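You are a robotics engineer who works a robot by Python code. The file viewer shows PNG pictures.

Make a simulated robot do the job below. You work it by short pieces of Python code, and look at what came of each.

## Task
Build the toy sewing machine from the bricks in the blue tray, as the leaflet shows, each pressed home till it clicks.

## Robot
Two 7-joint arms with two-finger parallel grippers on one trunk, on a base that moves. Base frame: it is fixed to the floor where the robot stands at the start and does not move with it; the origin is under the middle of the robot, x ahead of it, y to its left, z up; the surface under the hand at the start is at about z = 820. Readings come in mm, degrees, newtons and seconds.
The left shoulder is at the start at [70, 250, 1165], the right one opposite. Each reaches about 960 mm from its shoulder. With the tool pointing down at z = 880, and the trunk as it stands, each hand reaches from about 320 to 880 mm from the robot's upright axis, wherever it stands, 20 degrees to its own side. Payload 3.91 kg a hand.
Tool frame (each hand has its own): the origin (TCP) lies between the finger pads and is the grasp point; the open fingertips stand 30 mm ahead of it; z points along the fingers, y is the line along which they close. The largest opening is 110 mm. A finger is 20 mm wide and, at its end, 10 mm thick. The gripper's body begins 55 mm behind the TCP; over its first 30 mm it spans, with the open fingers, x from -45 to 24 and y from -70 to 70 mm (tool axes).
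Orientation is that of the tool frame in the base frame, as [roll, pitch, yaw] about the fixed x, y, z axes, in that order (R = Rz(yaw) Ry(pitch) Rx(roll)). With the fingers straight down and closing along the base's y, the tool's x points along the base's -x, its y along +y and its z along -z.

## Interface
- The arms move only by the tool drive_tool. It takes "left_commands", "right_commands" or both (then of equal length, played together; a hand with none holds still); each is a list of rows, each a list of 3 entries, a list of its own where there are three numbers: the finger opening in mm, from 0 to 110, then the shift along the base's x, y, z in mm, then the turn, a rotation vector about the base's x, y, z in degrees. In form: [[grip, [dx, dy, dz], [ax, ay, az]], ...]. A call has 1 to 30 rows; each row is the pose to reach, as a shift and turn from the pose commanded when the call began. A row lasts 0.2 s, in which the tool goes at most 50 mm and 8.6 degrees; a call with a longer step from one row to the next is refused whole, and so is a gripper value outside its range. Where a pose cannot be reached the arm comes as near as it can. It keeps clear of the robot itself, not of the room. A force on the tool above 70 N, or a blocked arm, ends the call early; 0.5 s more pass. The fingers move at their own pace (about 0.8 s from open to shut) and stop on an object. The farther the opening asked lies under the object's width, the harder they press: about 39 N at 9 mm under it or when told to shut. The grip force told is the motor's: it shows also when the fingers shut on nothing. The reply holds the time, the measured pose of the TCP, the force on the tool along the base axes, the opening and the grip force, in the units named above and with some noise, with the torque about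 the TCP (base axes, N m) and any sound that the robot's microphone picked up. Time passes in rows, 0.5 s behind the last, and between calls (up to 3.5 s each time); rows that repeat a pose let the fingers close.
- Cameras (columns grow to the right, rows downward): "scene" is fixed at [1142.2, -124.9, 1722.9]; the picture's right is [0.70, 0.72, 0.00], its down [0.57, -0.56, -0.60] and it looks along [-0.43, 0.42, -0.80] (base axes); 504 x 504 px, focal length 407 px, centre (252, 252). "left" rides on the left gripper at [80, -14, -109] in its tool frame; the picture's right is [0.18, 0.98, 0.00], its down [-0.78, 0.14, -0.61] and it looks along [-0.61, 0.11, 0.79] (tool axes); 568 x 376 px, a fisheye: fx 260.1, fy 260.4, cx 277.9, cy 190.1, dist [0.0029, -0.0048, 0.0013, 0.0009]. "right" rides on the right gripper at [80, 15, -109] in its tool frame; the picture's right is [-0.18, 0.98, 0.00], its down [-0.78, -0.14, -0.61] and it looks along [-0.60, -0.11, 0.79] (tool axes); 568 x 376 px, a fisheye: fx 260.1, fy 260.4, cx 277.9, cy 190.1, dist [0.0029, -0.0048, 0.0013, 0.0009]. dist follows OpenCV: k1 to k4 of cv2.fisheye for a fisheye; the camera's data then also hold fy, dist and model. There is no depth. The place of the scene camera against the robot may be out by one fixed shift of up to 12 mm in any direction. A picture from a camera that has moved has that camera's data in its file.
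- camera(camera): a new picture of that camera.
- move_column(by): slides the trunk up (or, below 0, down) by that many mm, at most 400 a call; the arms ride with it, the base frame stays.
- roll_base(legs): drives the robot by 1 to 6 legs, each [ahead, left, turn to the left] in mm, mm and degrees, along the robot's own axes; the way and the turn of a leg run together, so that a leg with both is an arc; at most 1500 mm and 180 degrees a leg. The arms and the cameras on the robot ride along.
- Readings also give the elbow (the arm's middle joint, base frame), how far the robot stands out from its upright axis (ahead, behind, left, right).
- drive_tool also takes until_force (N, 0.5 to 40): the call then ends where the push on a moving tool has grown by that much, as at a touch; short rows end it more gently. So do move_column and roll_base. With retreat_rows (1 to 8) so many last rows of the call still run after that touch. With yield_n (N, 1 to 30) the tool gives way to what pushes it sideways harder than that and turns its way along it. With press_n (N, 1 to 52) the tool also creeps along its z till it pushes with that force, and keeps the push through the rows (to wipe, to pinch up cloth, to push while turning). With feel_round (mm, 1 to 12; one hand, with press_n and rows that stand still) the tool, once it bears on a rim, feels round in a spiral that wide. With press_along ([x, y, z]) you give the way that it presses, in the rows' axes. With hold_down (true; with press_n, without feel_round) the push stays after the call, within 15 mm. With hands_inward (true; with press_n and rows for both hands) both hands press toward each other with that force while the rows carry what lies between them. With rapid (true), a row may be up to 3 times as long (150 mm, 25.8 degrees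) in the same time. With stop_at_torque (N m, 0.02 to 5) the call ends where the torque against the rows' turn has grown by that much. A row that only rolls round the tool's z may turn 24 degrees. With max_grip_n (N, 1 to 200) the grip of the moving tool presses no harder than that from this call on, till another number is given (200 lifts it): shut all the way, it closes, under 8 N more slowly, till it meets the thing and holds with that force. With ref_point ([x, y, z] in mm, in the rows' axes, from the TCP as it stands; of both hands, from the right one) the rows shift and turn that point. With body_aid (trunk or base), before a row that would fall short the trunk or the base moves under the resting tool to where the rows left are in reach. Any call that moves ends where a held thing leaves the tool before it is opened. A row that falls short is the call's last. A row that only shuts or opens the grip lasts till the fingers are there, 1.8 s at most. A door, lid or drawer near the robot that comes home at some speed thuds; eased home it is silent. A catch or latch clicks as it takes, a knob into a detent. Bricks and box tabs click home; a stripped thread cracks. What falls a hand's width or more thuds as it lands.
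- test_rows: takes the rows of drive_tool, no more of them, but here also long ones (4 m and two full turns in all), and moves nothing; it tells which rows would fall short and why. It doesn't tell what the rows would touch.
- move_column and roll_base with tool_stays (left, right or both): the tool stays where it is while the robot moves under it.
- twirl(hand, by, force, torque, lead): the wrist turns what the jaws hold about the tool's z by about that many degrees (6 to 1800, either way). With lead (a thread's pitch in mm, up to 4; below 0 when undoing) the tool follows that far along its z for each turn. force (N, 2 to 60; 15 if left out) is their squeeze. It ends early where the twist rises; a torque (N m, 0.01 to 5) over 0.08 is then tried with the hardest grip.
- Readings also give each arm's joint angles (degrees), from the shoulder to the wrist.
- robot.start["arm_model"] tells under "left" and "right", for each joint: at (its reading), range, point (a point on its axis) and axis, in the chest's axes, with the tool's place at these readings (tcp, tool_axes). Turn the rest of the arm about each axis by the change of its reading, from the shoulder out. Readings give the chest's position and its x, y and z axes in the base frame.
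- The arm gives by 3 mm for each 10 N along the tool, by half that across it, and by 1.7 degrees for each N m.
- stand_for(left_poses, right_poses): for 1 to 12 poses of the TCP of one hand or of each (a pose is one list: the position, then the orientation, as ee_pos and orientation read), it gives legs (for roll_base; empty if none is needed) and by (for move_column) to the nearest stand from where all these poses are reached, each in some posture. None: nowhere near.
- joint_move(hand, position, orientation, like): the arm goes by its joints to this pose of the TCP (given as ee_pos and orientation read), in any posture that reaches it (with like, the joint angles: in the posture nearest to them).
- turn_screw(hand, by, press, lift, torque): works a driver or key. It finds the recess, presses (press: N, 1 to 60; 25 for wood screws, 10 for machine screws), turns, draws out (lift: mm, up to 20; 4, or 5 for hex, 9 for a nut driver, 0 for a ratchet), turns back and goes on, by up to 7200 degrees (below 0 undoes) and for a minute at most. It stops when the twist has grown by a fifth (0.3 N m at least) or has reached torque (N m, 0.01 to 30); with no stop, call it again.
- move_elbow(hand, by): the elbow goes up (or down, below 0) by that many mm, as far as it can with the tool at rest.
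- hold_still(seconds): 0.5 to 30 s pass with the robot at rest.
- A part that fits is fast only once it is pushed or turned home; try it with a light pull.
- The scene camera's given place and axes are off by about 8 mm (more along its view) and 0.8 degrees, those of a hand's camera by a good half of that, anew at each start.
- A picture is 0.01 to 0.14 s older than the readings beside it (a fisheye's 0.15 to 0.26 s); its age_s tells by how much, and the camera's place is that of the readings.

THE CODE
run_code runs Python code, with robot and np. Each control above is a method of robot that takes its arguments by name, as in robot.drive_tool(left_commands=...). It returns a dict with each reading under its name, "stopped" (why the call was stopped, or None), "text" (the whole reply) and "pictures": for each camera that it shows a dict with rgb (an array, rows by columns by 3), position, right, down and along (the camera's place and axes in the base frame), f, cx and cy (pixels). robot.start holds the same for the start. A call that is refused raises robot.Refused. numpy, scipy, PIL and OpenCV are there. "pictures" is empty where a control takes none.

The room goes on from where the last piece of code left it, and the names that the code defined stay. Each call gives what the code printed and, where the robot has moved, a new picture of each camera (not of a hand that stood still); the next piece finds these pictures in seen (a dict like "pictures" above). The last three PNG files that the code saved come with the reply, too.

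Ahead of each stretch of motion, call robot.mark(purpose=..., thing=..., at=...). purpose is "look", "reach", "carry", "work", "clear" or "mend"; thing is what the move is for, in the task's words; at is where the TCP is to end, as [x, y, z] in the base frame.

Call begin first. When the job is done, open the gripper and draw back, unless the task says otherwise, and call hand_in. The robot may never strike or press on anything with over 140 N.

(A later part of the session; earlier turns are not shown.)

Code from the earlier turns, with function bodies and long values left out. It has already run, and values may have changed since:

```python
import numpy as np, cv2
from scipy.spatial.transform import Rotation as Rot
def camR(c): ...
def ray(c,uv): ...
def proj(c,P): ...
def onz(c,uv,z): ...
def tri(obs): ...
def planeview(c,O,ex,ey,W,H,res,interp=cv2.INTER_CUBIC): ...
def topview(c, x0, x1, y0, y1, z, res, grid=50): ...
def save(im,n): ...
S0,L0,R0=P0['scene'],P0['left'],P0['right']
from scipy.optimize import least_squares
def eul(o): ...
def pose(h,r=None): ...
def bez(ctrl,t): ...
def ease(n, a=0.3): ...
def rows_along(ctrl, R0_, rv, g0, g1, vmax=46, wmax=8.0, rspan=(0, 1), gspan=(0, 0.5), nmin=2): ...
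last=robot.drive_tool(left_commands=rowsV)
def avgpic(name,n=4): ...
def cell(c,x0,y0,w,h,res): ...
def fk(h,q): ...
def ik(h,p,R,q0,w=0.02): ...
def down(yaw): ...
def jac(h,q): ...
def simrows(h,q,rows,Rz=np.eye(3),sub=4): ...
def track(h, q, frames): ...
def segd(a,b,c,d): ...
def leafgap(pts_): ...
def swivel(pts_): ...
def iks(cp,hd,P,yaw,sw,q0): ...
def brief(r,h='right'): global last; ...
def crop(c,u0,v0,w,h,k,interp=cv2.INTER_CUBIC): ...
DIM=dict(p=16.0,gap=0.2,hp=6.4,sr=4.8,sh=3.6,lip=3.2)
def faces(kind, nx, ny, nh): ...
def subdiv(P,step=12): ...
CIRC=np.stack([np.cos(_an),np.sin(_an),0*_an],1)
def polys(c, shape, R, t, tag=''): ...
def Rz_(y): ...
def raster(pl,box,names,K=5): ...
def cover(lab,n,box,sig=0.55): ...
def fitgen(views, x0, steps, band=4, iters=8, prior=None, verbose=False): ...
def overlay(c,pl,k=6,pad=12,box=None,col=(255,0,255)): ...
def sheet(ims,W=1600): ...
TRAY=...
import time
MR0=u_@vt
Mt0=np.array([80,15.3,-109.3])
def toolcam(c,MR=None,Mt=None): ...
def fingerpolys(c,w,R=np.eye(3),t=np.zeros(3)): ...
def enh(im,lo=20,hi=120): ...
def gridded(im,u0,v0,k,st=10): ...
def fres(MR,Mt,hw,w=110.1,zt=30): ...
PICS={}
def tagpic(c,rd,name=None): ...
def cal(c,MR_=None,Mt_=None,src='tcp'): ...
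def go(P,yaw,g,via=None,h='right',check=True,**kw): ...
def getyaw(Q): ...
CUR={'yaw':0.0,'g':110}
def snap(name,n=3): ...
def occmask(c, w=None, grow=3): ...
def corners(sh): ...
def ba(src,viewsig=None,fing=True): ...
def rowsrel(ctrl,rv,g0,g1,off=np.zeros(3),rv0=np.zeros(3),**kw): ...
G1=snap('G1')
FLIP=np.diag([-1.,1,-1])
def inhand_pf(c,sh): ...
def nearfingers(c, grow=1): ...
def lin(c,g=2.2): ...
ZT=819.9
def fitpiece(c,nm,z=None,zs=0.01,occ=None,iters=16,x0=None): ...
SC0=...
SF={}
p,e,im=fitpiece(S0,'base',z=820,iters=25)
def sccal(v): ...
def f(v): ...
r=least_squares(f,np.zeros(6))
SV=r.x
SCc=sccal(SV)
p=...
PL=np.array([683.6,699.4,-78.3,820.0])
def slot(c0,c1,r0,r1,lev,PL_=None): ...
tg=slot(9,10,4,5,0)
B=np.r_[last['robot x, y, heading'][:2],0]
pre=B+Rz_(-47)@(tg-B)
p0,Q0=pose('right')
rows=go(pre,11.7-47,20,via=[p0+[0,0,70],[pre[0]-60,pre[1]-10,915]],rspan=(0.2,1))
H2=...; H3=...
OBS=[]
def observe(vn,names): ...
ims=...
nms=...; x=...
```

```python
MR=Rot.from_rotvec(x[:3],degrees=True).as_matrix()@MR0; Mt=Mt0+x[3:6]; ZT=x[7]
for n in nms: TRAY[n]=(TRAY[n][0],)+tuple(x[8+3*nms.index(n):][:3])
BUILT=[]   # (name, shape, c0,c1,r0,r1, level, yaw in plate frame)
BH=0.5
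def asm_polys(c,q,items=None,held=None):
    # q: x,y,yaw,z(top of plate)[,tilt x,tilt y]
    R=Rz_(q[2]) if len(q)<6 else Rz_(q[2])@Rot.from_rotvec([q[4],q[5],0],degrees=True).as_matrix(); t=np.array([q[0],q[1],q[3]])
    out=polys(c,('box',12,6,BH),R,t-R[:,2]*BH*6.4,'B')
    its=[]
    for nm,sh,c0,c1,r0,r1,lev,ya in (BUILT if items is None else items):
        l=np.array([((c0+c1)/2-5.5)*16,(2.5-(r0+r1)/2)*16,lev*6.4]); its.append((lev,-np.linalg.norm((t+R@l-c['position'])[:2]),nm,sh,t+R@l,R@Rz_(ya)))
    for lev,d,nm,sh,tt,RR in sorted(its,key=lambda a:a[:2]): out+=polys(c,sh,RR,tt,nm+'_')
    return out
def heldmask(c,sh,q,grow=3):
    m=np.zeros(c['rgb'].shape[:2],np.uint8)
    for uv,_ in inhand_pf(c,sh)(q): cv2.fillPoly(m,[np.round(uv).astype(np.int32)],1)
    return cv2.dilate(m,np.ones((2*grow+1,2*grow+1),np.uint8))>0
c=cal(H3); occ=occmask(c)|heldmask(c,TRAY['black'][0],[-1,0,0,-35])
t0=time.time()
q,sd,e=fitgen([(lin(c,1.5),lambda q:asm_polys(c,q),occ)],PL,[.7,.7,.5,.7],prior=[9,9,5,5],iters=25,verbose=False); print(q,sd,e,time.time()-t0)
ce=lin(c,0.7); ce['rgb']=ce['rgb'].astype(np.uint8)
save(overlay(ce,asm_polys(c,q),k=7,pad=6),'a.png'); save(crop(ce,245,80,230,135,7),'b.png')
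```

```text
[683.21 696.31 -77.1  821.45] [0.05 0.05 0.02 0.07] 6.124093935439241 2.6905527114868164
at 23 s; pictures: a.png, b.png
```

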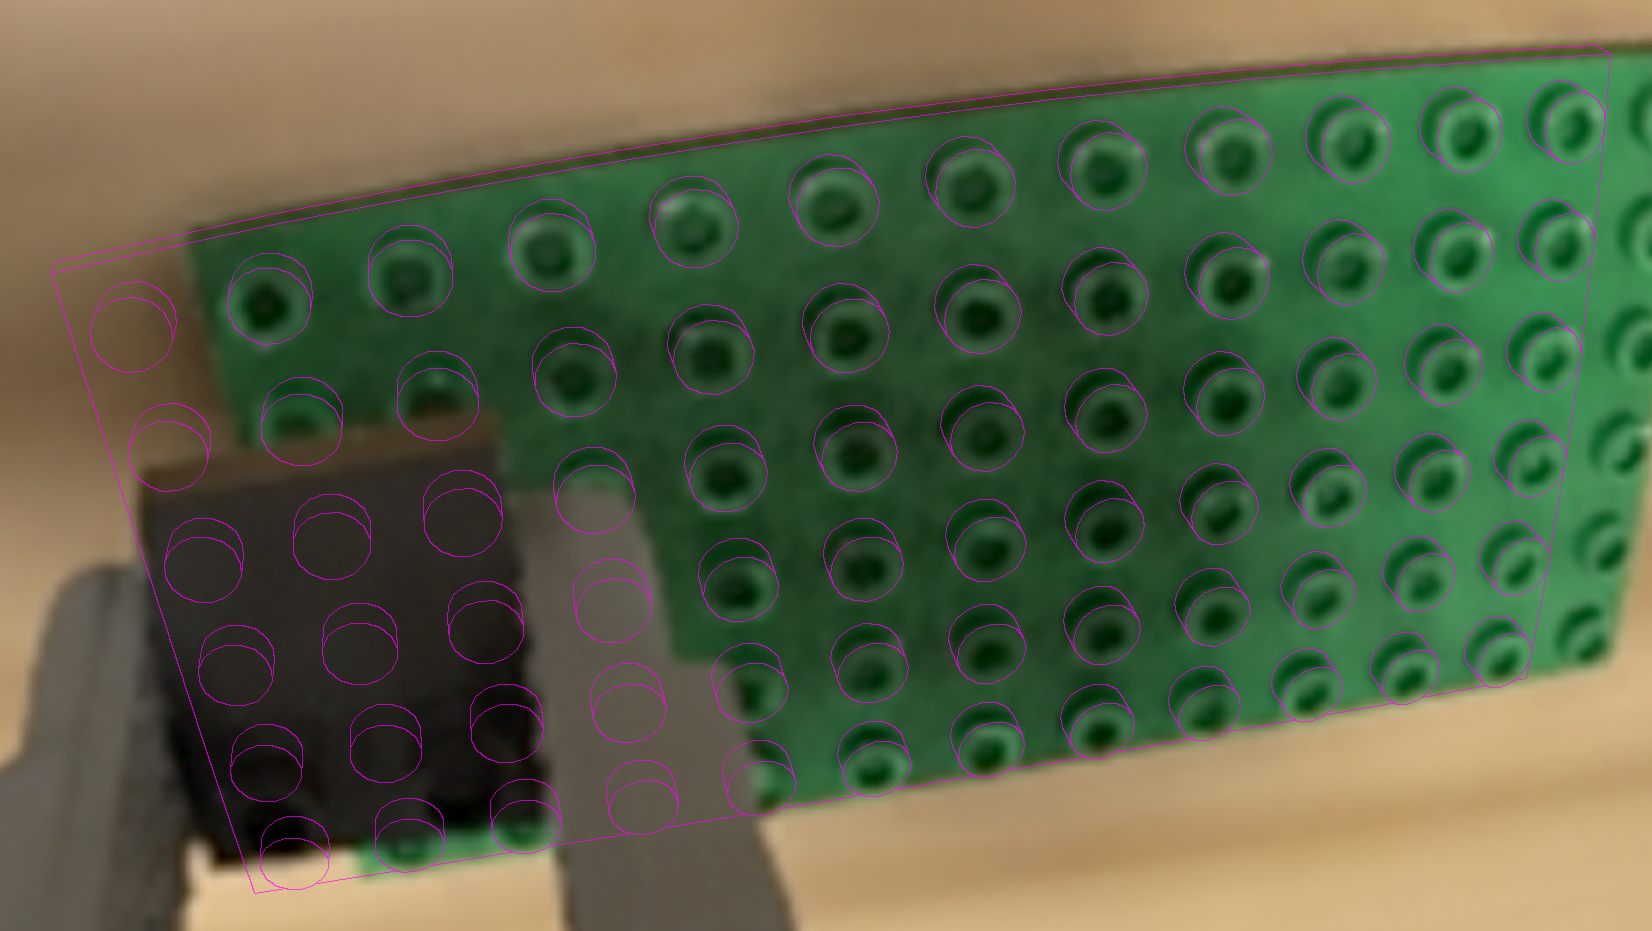

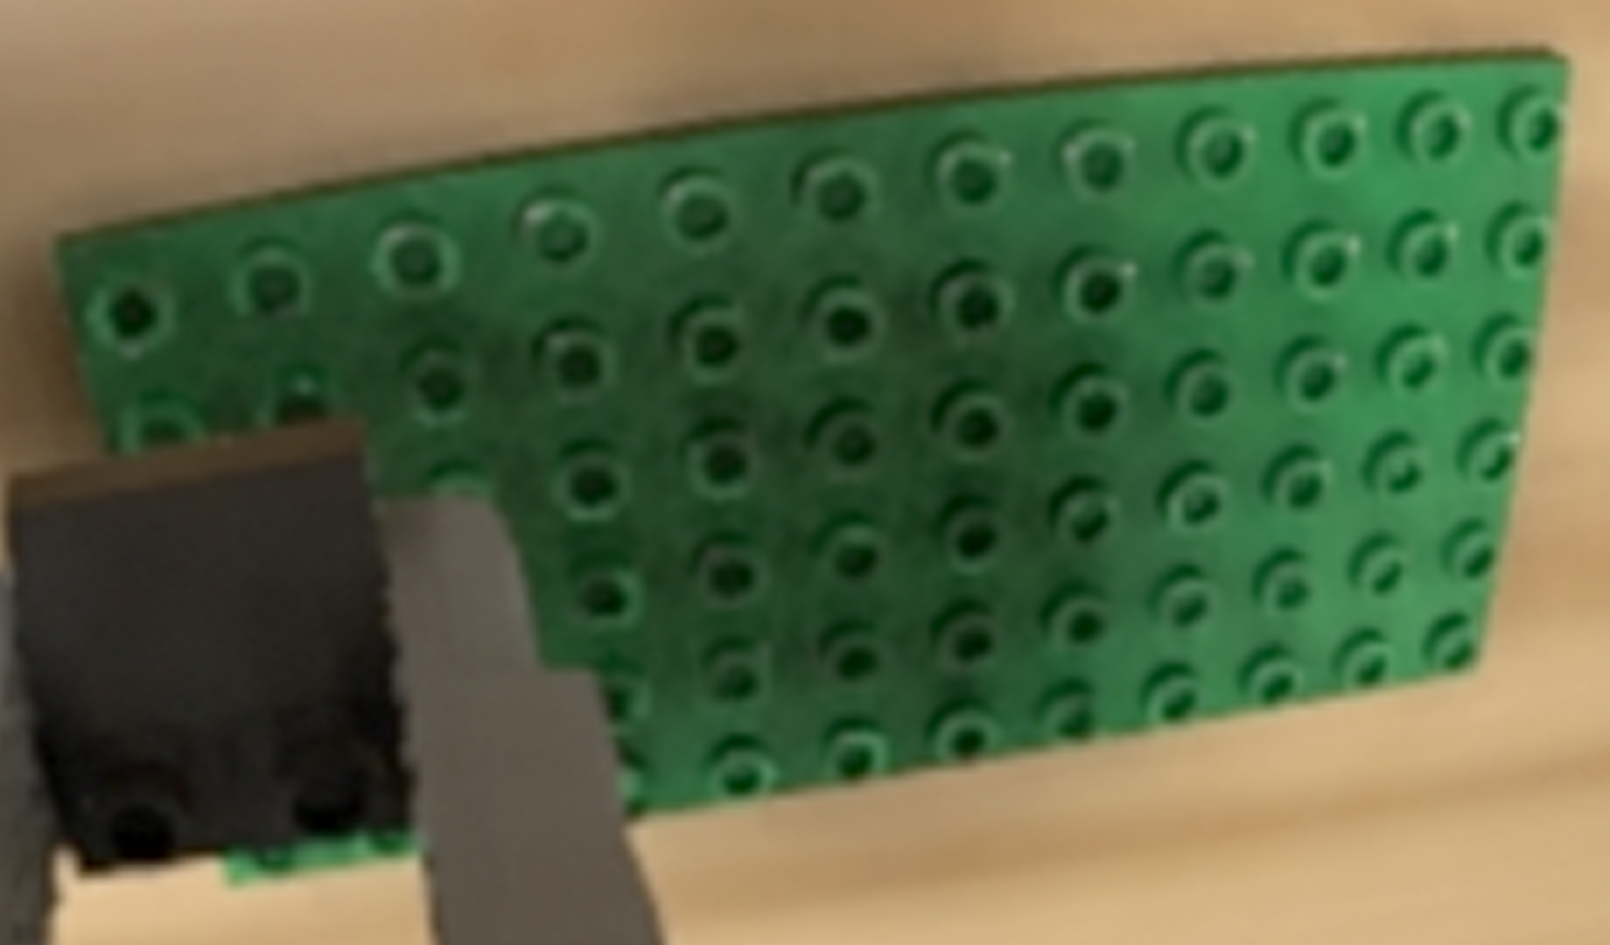

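```python
H3b=snap('H3b'); print(H3['gp'],H3b['gp'],H3['age_s'],H3b['age_s'],np.abs(H3['rgb'].astype(int)-H3b['rgb']).mean())
DIM['hole']=2.9
def polys(c,shape,R,t,tag=''):
    F,st,h=faces(*shape); out=[]; cl=R.T@(c['position']-t)
    for P,n,nm in F:
        if np.dot(n,cl-P[0])>0: out.append((proj(c,subdiv(P)@R.T+t),tag+nm))
    if st:
        st=np.array(st); st=st[np.argsort(-np.linalg.norm(st-cl[:2],axis=1))]
        C0=np.c_[st,np.full(len(st),h)][:,None,:]; B=C0+CIRC[None]*DIM['sr']; up=np.array([0,0,DIM['sh']])
        ub=proj(c,B@R.T+t); ut=proj(c,(B+up)@R.T+t); ui=proj(c,(C0+CIRC[None]*DIM['hole']+up)@R.T+t)
        for a,b,d in zip(ub,ut,ui):
            out.append((cv2.convexHull(np.r_[a,b].astype(np.float32))[:,0].astype(float),tag+'ss')); out.append((b,tag+'sr')); out.append((d,tag+'st'))
    return out
for pic in(H3,H3b):
    c=cal(pic)
    q,sd,e=fitgen([(lin(c,1.5),lambda q:asm_polys(c,q),occ)],[679.7,712,-77.1,821.4],[.7,.7,.5,.7],prior=[9,9,5,5],iters=25); print(q,sd,e)
q6,sd,e=fitgen([(lin(c,1.5),lambda q:asm_polys(c,q),occ)],np.r_[q,0,0],[.7,.7,.5,.7,.7,.5],prior=[9,9,5,5,2,2],iters=25); print(q6,sd,e)
ims=[overlay(ce,asm_polys(c,q),k=6,pad=6)]
for nm in('tplate','t2a','w4c'):
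    p,e,im=fitpiece(c,nm,occ=occ,x0=np.array(TRAY[nm][1:])+[1,13,1],iters=25); print(nm,p,TRAY[nm][1:]); ims.append(im)
save(sheet(ims),'a.png')
S1=robot.camera(camera='scene')['pictures']['scene']; c=dict(SCc); c['rgb']=S1['rgb']
p,Q=pose('right'); pl=fingerpolys(c,30.6,Q.as_matrix(),p)
save(overlay(c,pl,k=10,pad=15),'b.png')
```

```text
[ 586.8  626.4 1016.9] [ 586.8  626.4 1016.9] 0.227 0.227 0.5247836754569973
[679.57 711.44 -77.1  821.93] [0.03 0.04 0.02 0.05] 6.162648850586806
[679.56 711.43 -77.1  821.95] [0.03 0.04 0.02 0.05] 6.195254656582574
[679.34 711.2  -77.21 822.46  -0.08  -0.25] [0.04 0.04 0.03 0.07 0.04 0.04] 6.183902701567514
tplate [729.87 327.89  20.2  819.61] (np.float64(727.2816258427547), np.float64(316.90360150028073), np.float64(18.6930568131438))
t2a [657.41 310.23  24.58 819.61] (np.float64(655.1578969492753), np.float64(299.6738887881661), np.float64(24.201132029342176))
w4c [768.03 263.79  35.76 819.61] (np.float64(765.0520583987167), np.float64(253.77814001509162), np.float64(35.06614867131897))
at 23 s; pictures: a.png, b.png
```

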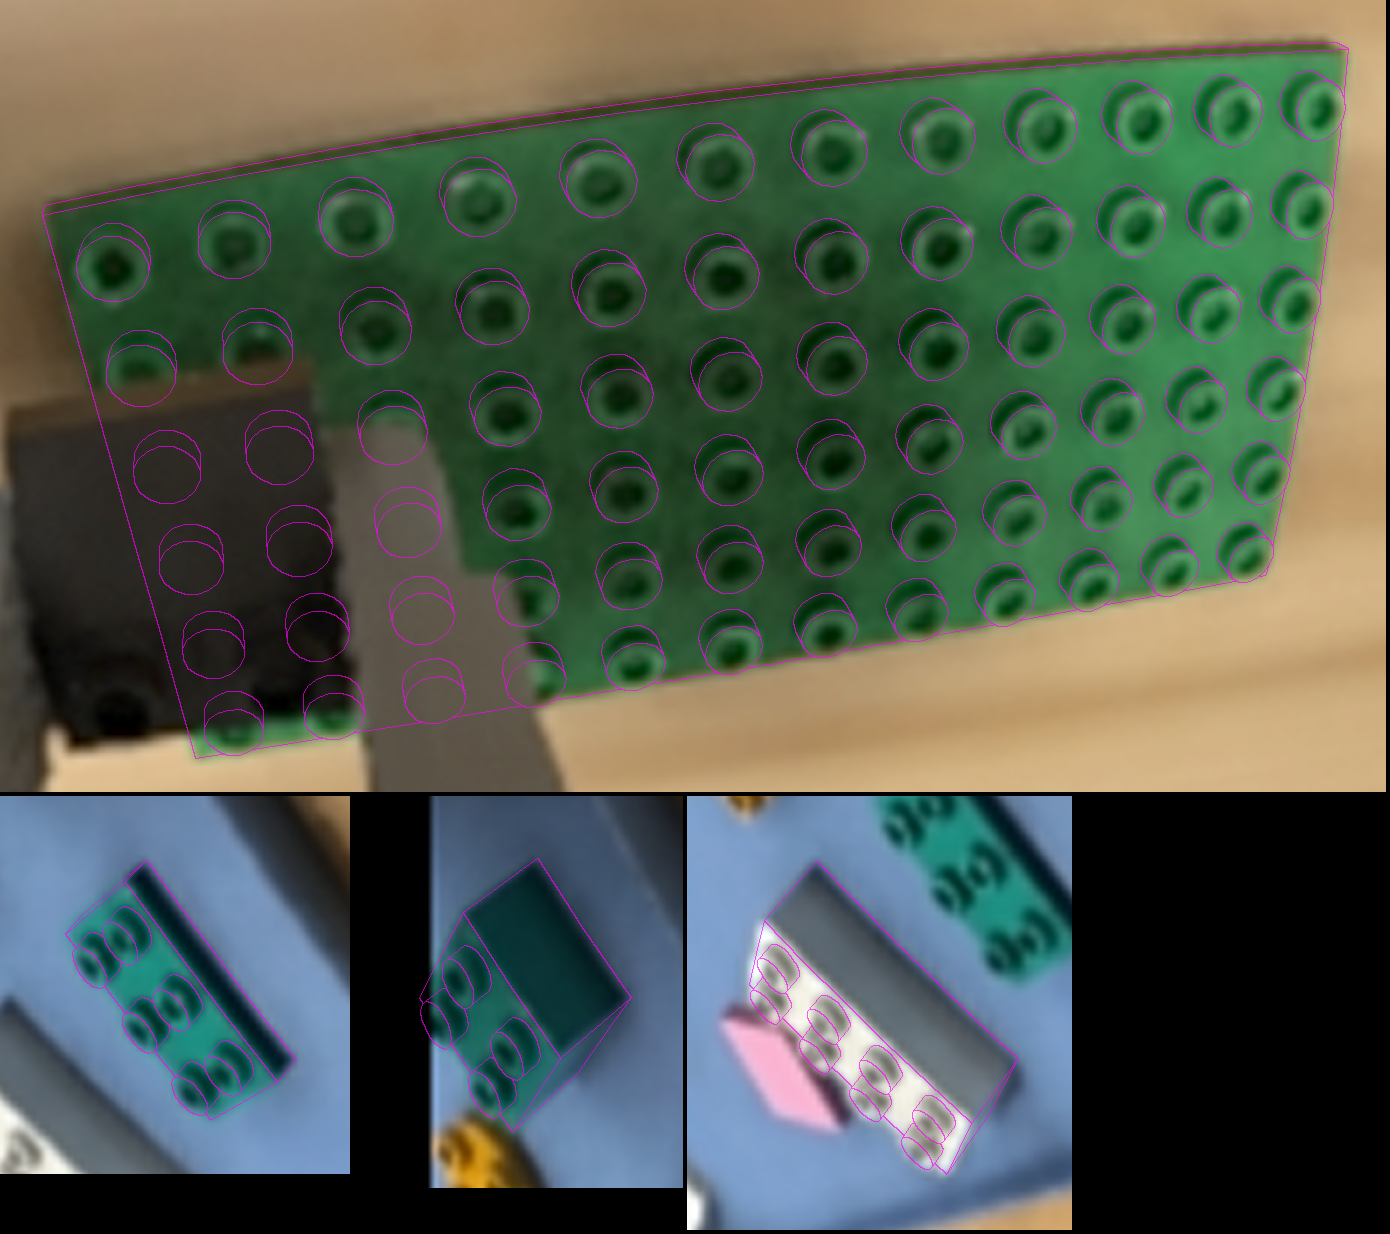

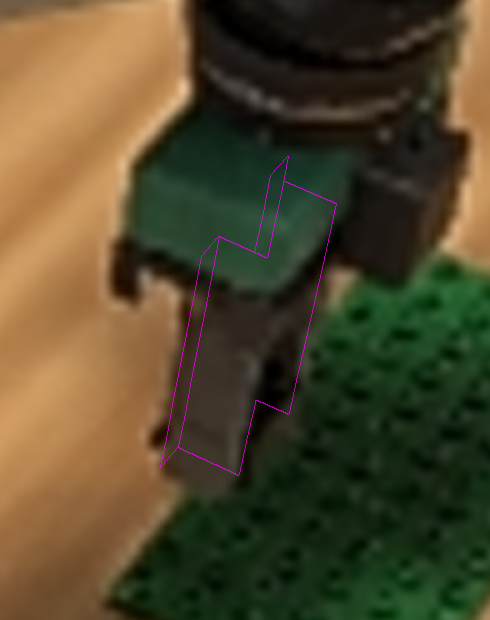

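```python
brief(robot.hold_still(seconds=0.5)); print(last['robot x, y, heading'])
H4=snap('H4'); c=cal(H4); print(H4['gp'],H4['age_s'])
q,sd,e=fitgen([(lin(c,1.5),lambda q:asm_polys(c,q),occ)],[679.7,712,-77.1,821.4],[.7,.7,.5,.7],prior=[9,9,5,5],iters=25); print(q,sd,e)
save(overlay(c,asm_polys(c,q),k=5,pad=16),'a.png')
```

```text
t 23.0 stopped: None ee_pos [668.2, 625.2, 905.9] | orientation [-179.7, -0.2, -168.5] | contact_force [1.5, -0.5, 0.2] | wrist_torque [0.0, -0.02, -0.03] | width 30.6 | gripper_force 38.9 | joint angles [82.8, 44.5, -99.6, 77.9, -92.0, 74.7, -110.9] | elbow [589.6, 276.9, 1198.5]
[-34.6, 366.1, 46.2]
[ 587.9  624.5 1016.5] 0.235
[683.72 696.65 -78.02 822.69] [0.04 0.04 0.02 0.05] 5.73563456801471
at 23 s; pictures: scene, a.png
```

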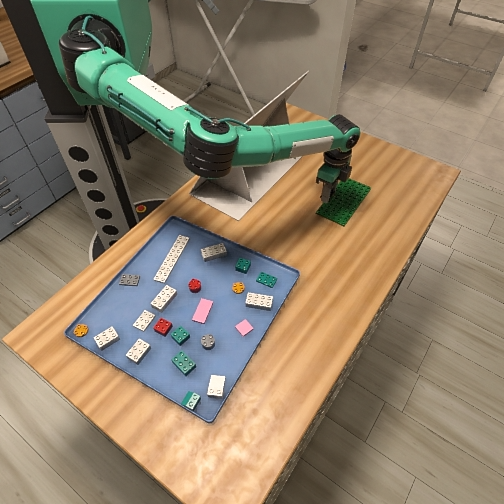

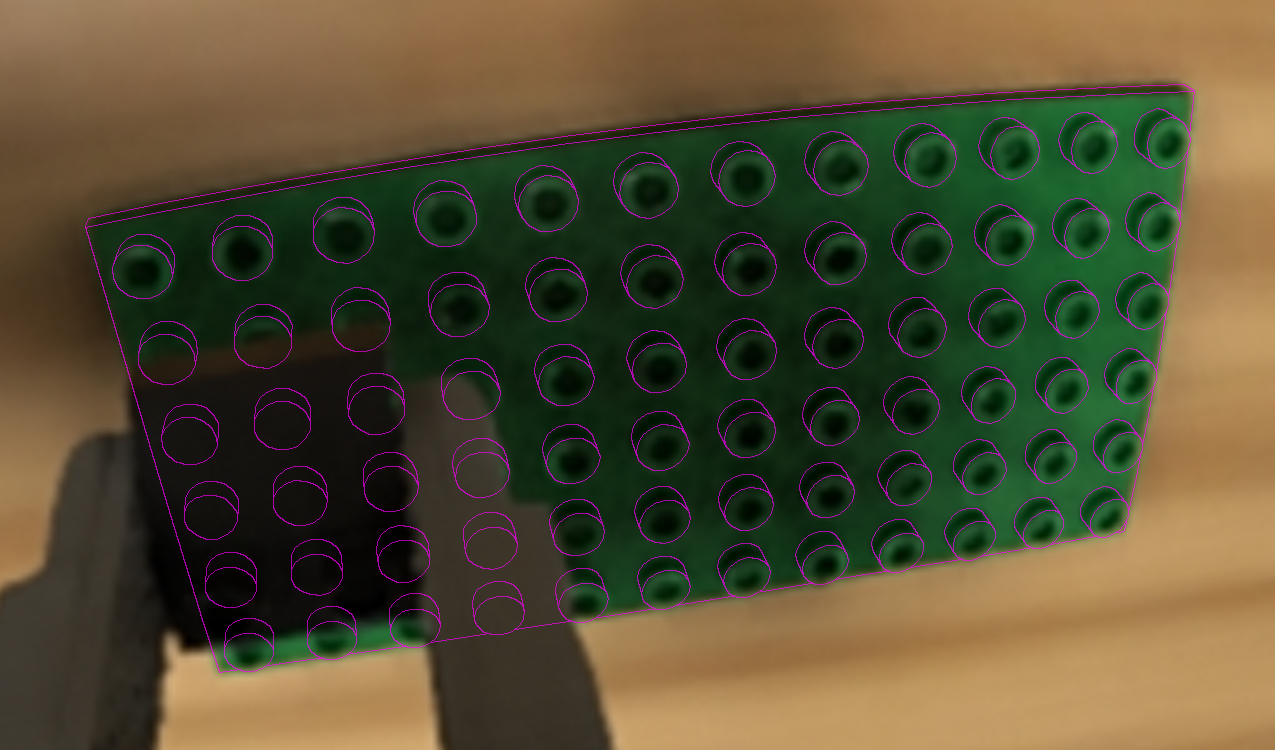

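```python
PL=q.copy()
def fithand(c,sh,x0,prior=(4,0.5,0.7,0.01),show=True):
    pf=inhand_pf(c,sh)
    q,sd,e=fitgen([(lin(c),pf,occmask(c,grow=0))],x0,[.4,.4,1,.4],prior=list(prior),iters=20,band=3)
    return q,e
for pic in(G1,H2,H3b,H4): print(fithand(pic,TRAY['black'][0],[-1,0,0,-35.0]),fithand(pic,TRAY['black'][0],[-1,0,0,-35.0],(4,.5,.7,3))[0])
qh=fithand(H2,TRAY['black'][0],[-1,0,0,-35.0])[0]
def tcp_for(tg,yaw_piece,qh):
    # TCP position and tool yaw that put the held piece (pose qh in upright tool axes) at tg
    ty=yaw_piece-qh[2]; return tg-Rz_(ty)@np.array([qh[0],qh[1],qh[3]]),ty
tg=slot(9,10,4,5,0); P,ty=tcp_for(tg,PL[2]+90,qh); print(P,ty)
rows=go(P+[0,0,9],ty,20,via=[P+[0,0,30]],vmax=16); rows+=[rows[-1]]*2
brief(robot.drive_tool(right_commands=rows)); CUR['yaw']=ty
H5=snap('H5')
```

```text
(array([ -0.27,  -0.49,   0.61, -35.  ]), np.float64(1.3673519877070224)) [  0.58  -0.71   0.48 -36.42]
(array([ -0.39,  -0.25,   0.4 , -34.99]), np.float64(1.1964755848220874)) [  1.2   -0.57   0.06 -36.92]
(array([ -0.3 ,  -0.86,  -0.42, -35.  ]), np.float64(1.117671853165079)) [ -0.59  -0.77  -0.44 -34.66]
(array([ -0.67,  -0.28,   0.37, -35.  ]), np.float64(1.0572395758827196)) [ -1.16  -0.07   0.46 -34.3 ]
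[666.03 627.73 857.68] 11.580282174520237
t 25.1 stopped: None ee_pos [665.8, 630.2, 867.5] | orientation [-180.0, 0.1, -168.5] | contact_force [0.9, -0.1, 0.0] | wrist_torque [0.0, 0.0, 0.02] | width 30.6 | gripper_force 38.5 | joint angles [79.5, 42.9, -100.1, 75.6, -93.6, 71.3, -111.0] | elbow [587.0, 286.8, 1180.2]
at 25 s; pictures: scene, right
```

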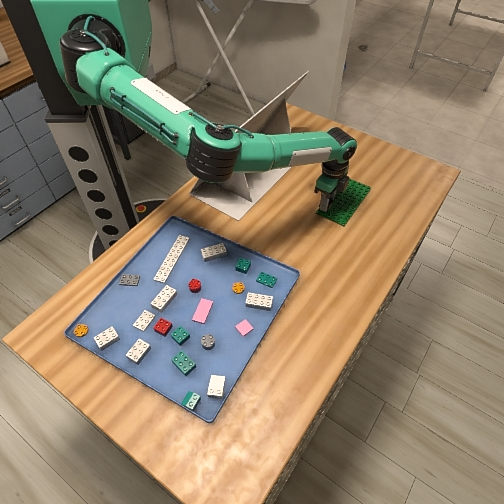

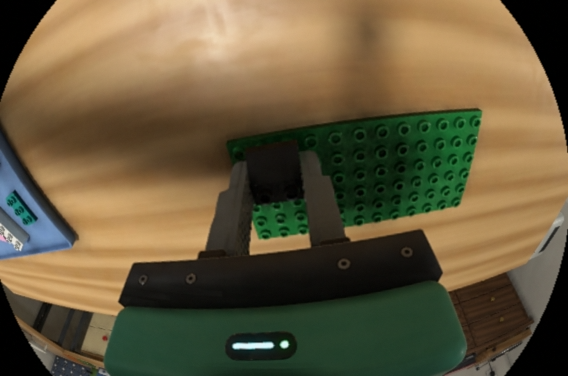

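```python
def bright(c,g=0.65):
    d=dict(c); d['rgb']=(255*(c['rgb']/255.)**g).astype(np.uint8); return d
def fitasm(pic,held=None,x0=None,g=1.6,items=None,tilt=0.25):
    c=cal(pic); occ=occmask(c,grow=2)
    if held is not None: occ=occ|heldmask(c,*held)
    x0=np.r_[PL[:4] if x0 is None else x0[:4],0,0]
    q,sd,e=fitgen([(lin(c,g),lambda q:asm_polys(c,q,items),occ)],x0,[.6,.6,.4,.6,.7,.5],prior=[9,9,5,5,tilt*.3,tilt*.3],iters=20)
    return q,e
def slotq(q,c0,c1,r0,r1,lev):
    R=Rz_(q[2])@Rot.from_rotvec([q[4],q[5],0],degrees=True).as_matrix()
    return np.array([q[0],q[1],q[3]])+R@np.array([((c0+c1)/2-5.5)*16,(2.5-(r0+r1)/2)*16,lev*6.4])
def offset(pic,sh,qh,place,g=1.6,show='a.png',x0=None):
    c0,c1,r0,r1,lev,ya=place
    q,e=fitasm(pic,(sh,qh),g=g,x0=x0); tg=slotq(q,c0,c1,r0,r1,lev)
    hp=pic['tp']+pic['tQ'].apply(FLIP@np.array([qh[0],qh[1],qh[3]])); hy=getyaw(pic['tQ'])+qh[2]
    d=tg-hp; dy=(q[2]+ya-hy+45)%90-45
    print('plate',q,'e %.1f'%e,'| to go',d,'turn %.2f'%dy)
    if show:
        c=cal(pic); ce=bright(c); box=(170,70,230,180)
        pa=asm_polys(c,q); ph=inhand_pf(pic,sh)(qh)
        save(overlay(ce,pa+[(u,'H'+n) for u,n in ph],k=6,box=box),show)
    return q,d,dy
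qh=np.array([-0.35,-0.2,0.2,-35.0])
for g in(1.0,2.2): offset(H5,TRAY['black'][0],qh,(9,10,4,5,0,90),g=g,show=None)
q,d,dy=offset(H5,TRAY['black'][0],qh,(9,10,4,5,0,90))
print(H5['tp'],cal(H5,src='cam')['position']-cal(H5)['position'])
```

```text
plate [682.5  699.63 -78.12 822.68   0.02   0.03] e 10.7 | to go [-1.19  0.47 -9.87] turn 0.18
plate [682.04 699.08 -77.95 823.33   0.29   0.05] e 4.4 | to go [-1.46 -0.13 -9.38] turn 0.35
plate [682.33 699.42 -78.05 822.91   0.16   0.03] e 7.1 | to go [-1.28  0.23 -9.71] turn 0.25
[665.8 630.2 867.5] [ 1.93 -2.28 -0.16]
at 25 s; pictures: a.png
```

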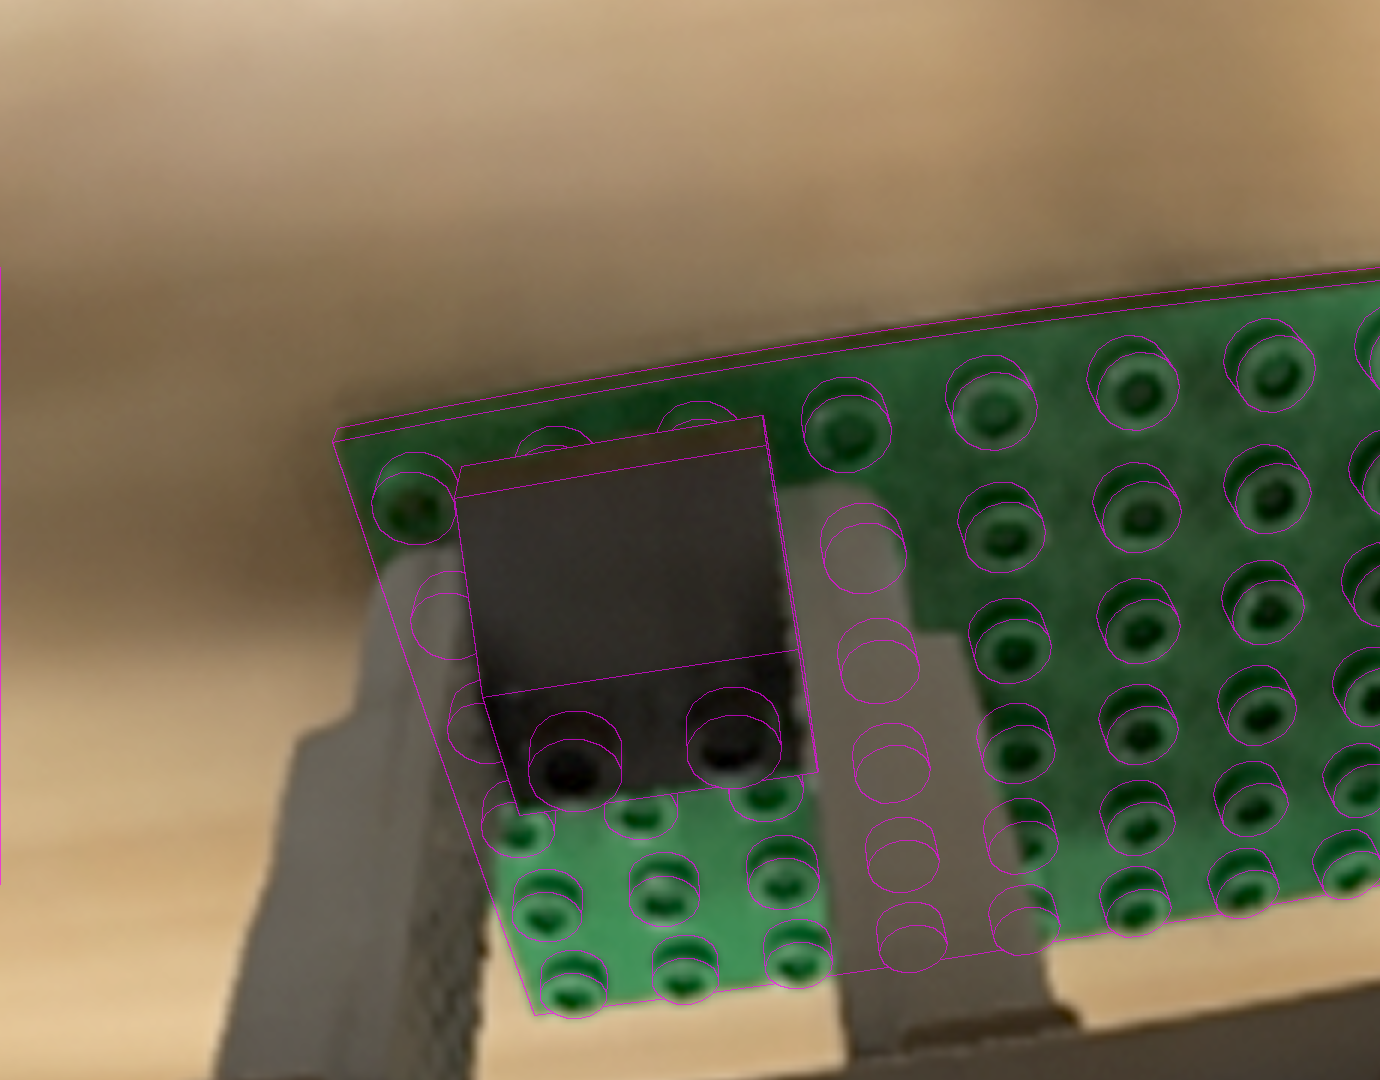

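```python
def pressrows(d,dy,g,over=12,step=2.0):
    rows=[]; a=[0,0,float(dy)]; gap=-d[2]
    z1=-max(gap-7.5,0); rows.append([g,[float(d[0]),float(d[1]),float(z1)],a])
    z=z1-1.0
    while z>-gap-over:
        rows.append([g,[float(d[0]),float(d[1]),float(z)],a]); z-=step
    rows.append([g,[float(d[0]),float(d[1]),float(-gap-over)],a]); return rows
robot.mark(purpose='work',thing='black slope brick',at=[float(v) for v in H5['tp']+d])
rows=pressrows(d,dy,20); print(len(rows))
brief(robot.drive_tool(right_commands=rows,until_force=30))
H6=snap('H6')
```

```text
12
t 28.1 stopped: stopped in row 12 (right hand): the force on the tool changed by as much as was asked; the commanded pose now lies on the row's line, as far along as the tool got ee_pos [666.2, 632.5, 861.0] | orientation [-180.0, 0.2, -168.5] | contact_force [0.9, 2.3, 4.1] | wrist_torque [-0.03, 0.02, 0.01] | width 30.6 | gripper_force 38.7 | joint angles [78.8, 42.3, -99.9, 74.9, -94.0, 70.9, -111.0] | elbow [582.3, 288.8, 1173.8]
   >> stopped in row 12 (right hand): the force on the tool changed by as much as was asked; the commanded pose now lies on the row's line, as far along as the tool got
at 28 s; pictures: scene, right
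```

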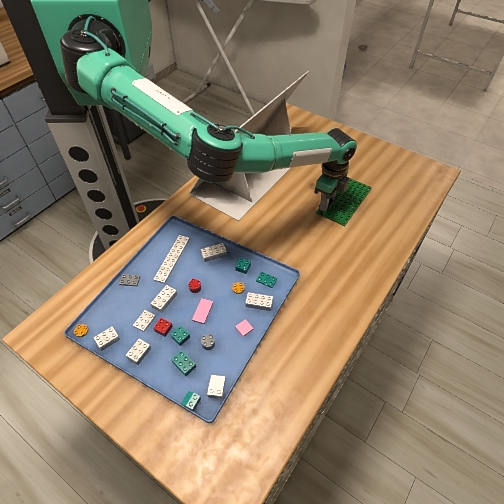

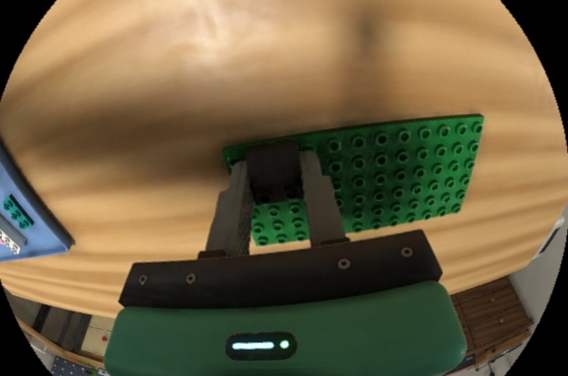

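```python
print(last['text'])
print(fithand(H6,TRAY['black'][0],qh),fithand(H5,TRAY['black'][0],qh))
for g in(1.0,2.2): offset(H6,TRAY['black'][0],qh,(9,10,4,5,0,90),g=g,show=None)
q,d,dy=offset(H6,TRAY['black'][0],qh,(9,10,4,5,0,90))
save(np.hstack([crop(bright(H5),215,125,105,100,8),crop(bright(H6),215,125,105,100,8)]),'b.png')
```

```text
t: 28.1
left_ee_pos: [-264.1, 992.2, 1052.0]
left_orientation: [-180.0, 38.8, -123.2]
left_contact_force: [-0.2, 0.0, -0.1]
left_wrist_torque: [0.02, -0.02, 0.03]
left_width: 110.1
left_gripper_force: 0.0
left_joint angles: [-37.8, 35.9, 69.4, 133.4, 67.0, -87.8, -0.2]
left_elbow: [-478.6, 630.6, 984.6]
right_ee_pos: [666.2, 632.5, 861.0]
right_orientation: [-180.0, 0.2, -168.5]
right_contact_force: [0.9, 2.3, 4.1]
right_wrist_torque: [-0.03, 0.02, 0.01]
right_width: 30.6
right_gripper_force: 38.7
right_joint angles: [78.8, 42.3, -99.9, 74.9, -94.0, 70.9, -111.0]
right_elbow: [582.3, 288.8, 1173.8]
right joints allow a turn about the tool's z of: [280.0, -60.0]
trunk travel left (down, up): [-673.0, 267.0]
robot x, y, heading: [-34.5, 366.3, 46.2]
stands out: [731.0, 290.0, 666.0, 581.0]
chest position: [-36.0, 369.9, 1237.7]
chest axes: [[0.6896, 0.7242, -0.002], [-0.7242, 0.6896, -0.0006], [0.0009, 0.0019, 1.0]]
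stopped in row 12 (right hand): the force on the tool changed by as much as was asked; the commanded pose now lies on the row's line, as far along as the tool got
(array([ -0.88,  -0.67,   1.59, -35.  ]), np.float64(0.36756382651900704)) (array([ -0.68,  -0.21,   0.5 , -35.  ]), np.float64(0.5441220357366697))
plate [685.09 699.69 -78.22 822.36   0.05   0.01] e 11.0 | to go [ 0.81 -1.76 -3.68] turn 0.08
plate [684.38 698.92 -78.08 823.17   0.26   0.03] e 4.4 | to go [ 0.28 -2.57 -3.01] turn 0.22
plate [684.83 699.43 -78.14 822.62   0.16   0.02] e 7.2 | to go [ 0.65 -2.04 -3.49] turn 0.16
at 28 s; pictures: a.png, b.png
```

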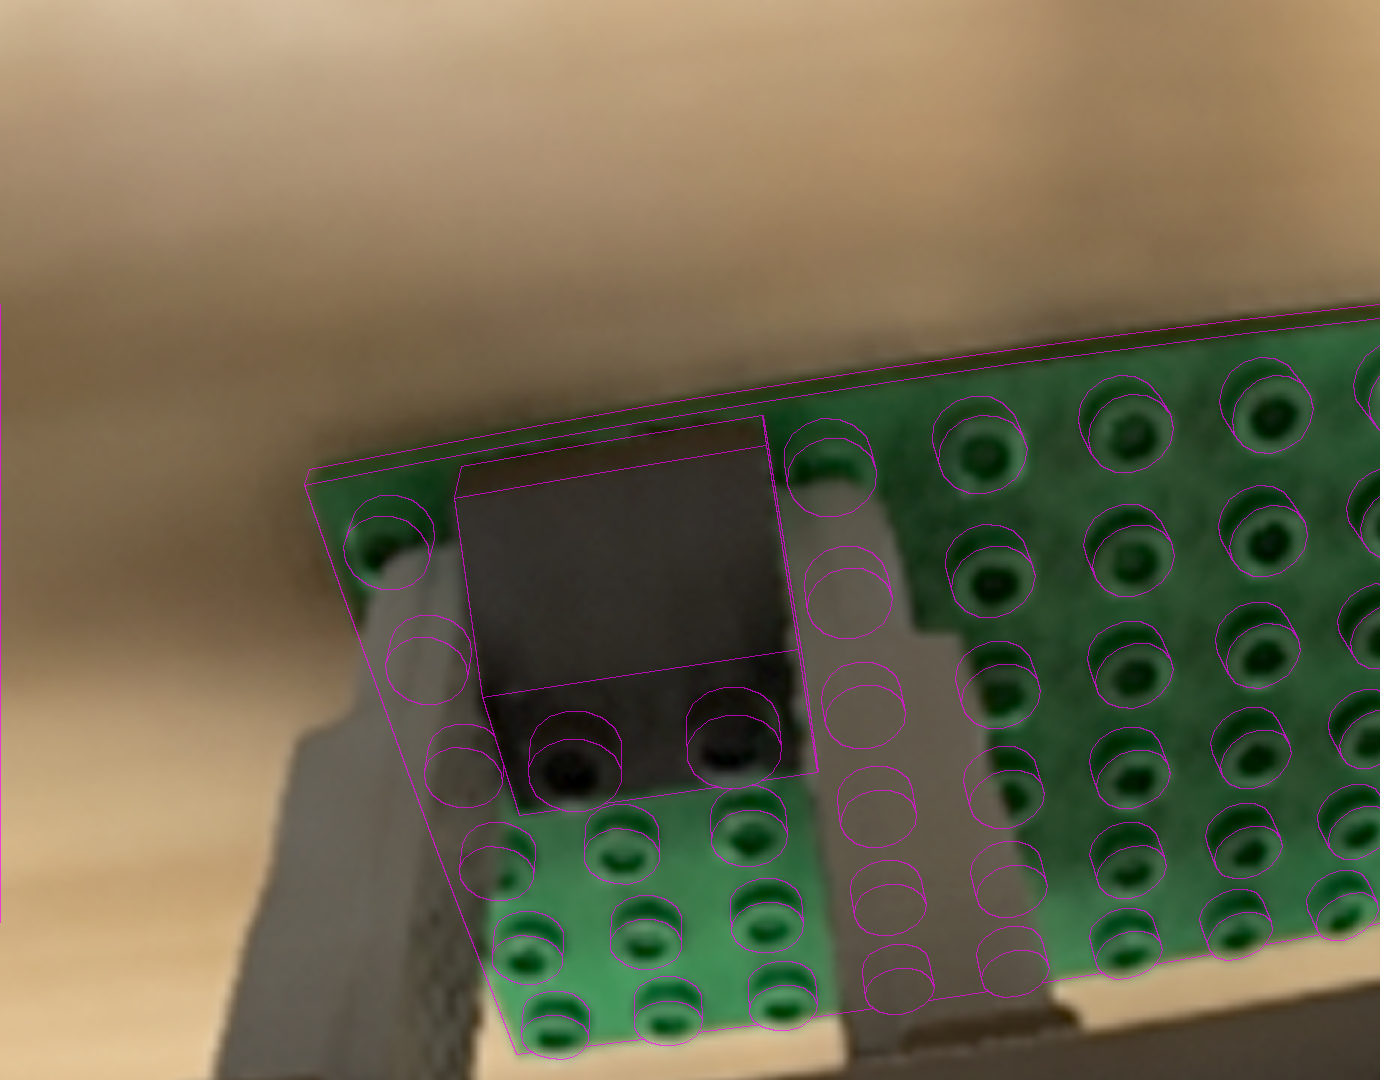

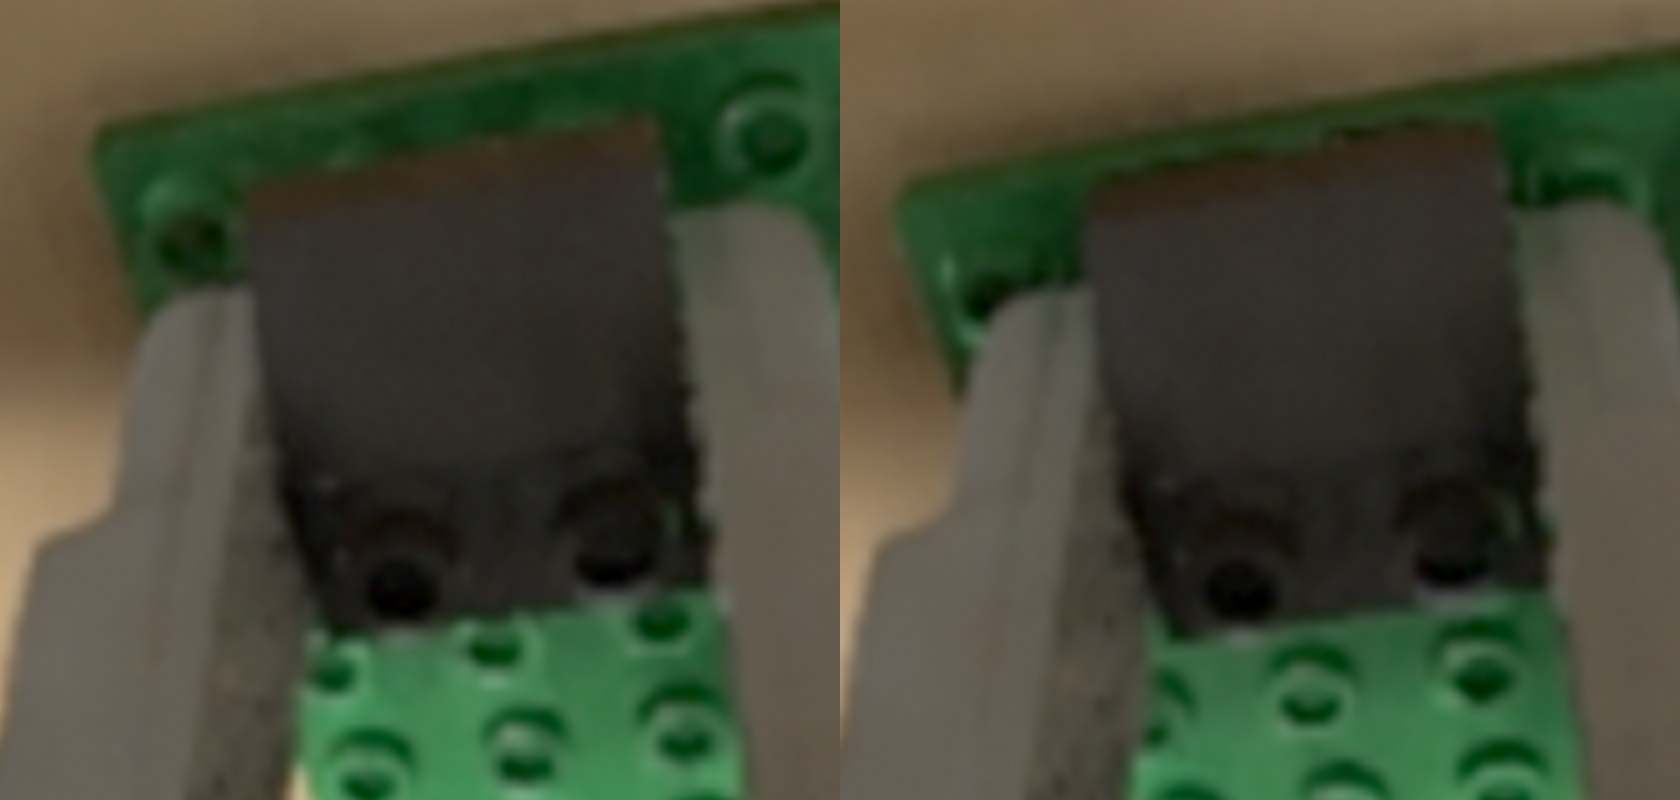

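```python
a=[20,[0.6,-1.8,0.8],[0,0,0.15]]
brief(robot.drive_tool(right_commands=[a,a]))
H7=snap('H7'); q,d,dy=offset(H7,TRAY['black'][0],qh,(9,10,4,5,0,90),show=None)
z=[20,[0,0,0],[0,0,0]]
brief(robot.drive_tool(right_commands=[z]*5,press_n=35,feel_round=3))
H8=snap('H8'); q,d,dy=offset(H8,TRAY['black'][0],qh,(9,10,4,5,0,90))
```

```text
t 28.7 stopped: None ee_pos [664.5, 628.8, 861.4] | orientation [-179.9, 0.2, -168.1] | contact_force [0.8, 1.1, 1.9] | wrist_torque [0.05, 0.0, 0.01] | width 30.6 | gripper_force 39.0 | joint angles [78.8, 42.8, -100.0, 75.6, -94.1, 70.7, -111.3] | elbow [584.0, 286.2, 1176.1]
plate [683.9  697.31 -78.5  822.46   0.19  -0.1 ] e 6.5 | to go [ 0.97 -0.28 -3.94] turn -0.60
t 45.5 stopped: None ee_pos [662.4, 632.1, 862.1] | orientation [180.0, 0.2, -168.0] | contact_force [-1.6, -2.4, 7.4] | wrist_torque [0.04, -0.02, -0.02] | width 30.6 | gripper_force 38.9 | joint angles [77.9, 42.4, -98.5, 75.1, -94.8, 71.4, -111.4] | elbow [586.3, 288.3, 1170.2]
   >> the right tool went since the first touch: [-1.6, 3.2, 0.0]
plate [682.78 699.51 -80.79 823.91   0.26  -0.04] e 6.8 | to go [-0.78 -0.65 -3.29] turn -2.99
at 45 s; pictures: scene, a.png
```

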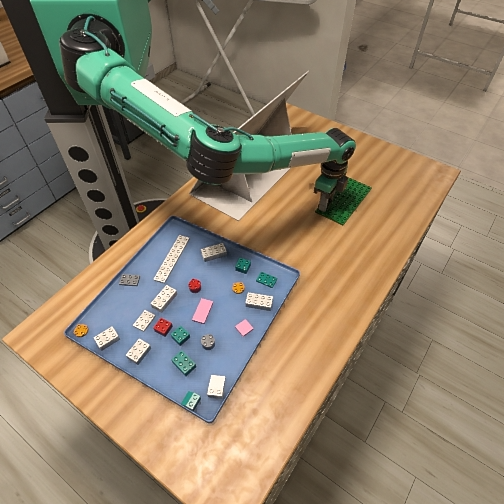

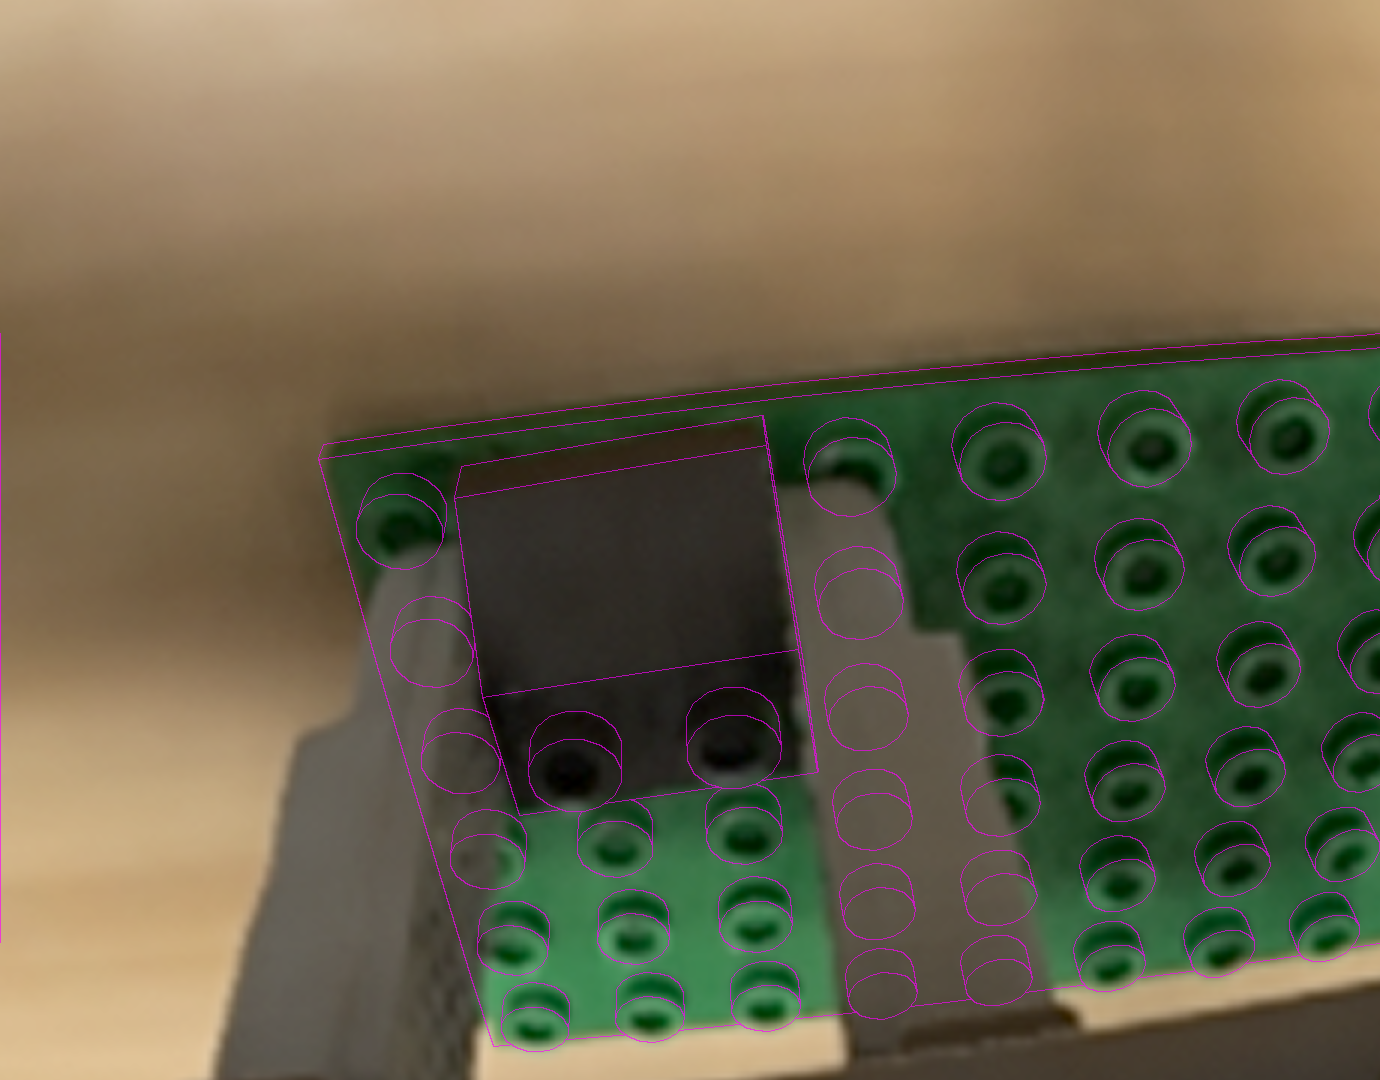

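```python
robot.mark(purpose='mend',thing='black slope brick',at=[float(v) for v in H8['tp']+d])
PL=q[:4].copy()
r1=[20,[0,0,3.5],[0,0,0]]; r2=[20,[float(d[0])+0.35,float(d[1])+0.35,4.0],[0,0,float(dy)]]
brief(robot.drive_tool(right_commands=[r1,r2,r2,r2]))
H9=snap('H9'); q,d,dy=offset(H9,TRAY['black'][0],qh,(9,10,4,5,0,90))
brief(robot.hold_still(0.5))
H10=snap('H10'); q,d,dy=offset(H10,TRAY['black'][0],qh,(9,10,4,5,0,90),show=None)
```

```text
t 46.9 stopped: None ee_pos [664.0, 630.6, 862.6] | orientation [180.0, 0.2, -171.0] | contact_force [0.4, 0.1, 0.7] | wrist_torque [0.06, -0.01, -0.02] | width 30.6 | gripper_force 39.3 | joint angles [77.9, 42.8, -98.4, 75.6, -94.9, 71.7, -108.3] | elbow [584.9, 284.7, 1170.8]
plate [683.55 698.73 -79.69 823.78   0.26   0.05] e 7.5 | to go [-0.28 -0.33 -4.02] turn 1.11
Traceback (most recent call last):
  File "code36", line 7, in <module>
    brief(robot.hold_still(0.5))
          ~~~~~~~~~~~~~~~~^^^^^
TypeError: Robot.__getattr__.<locals>.call() takes 0 positional arguments but 1 was given
at 47 s; pictures: scene, right, a.png
```

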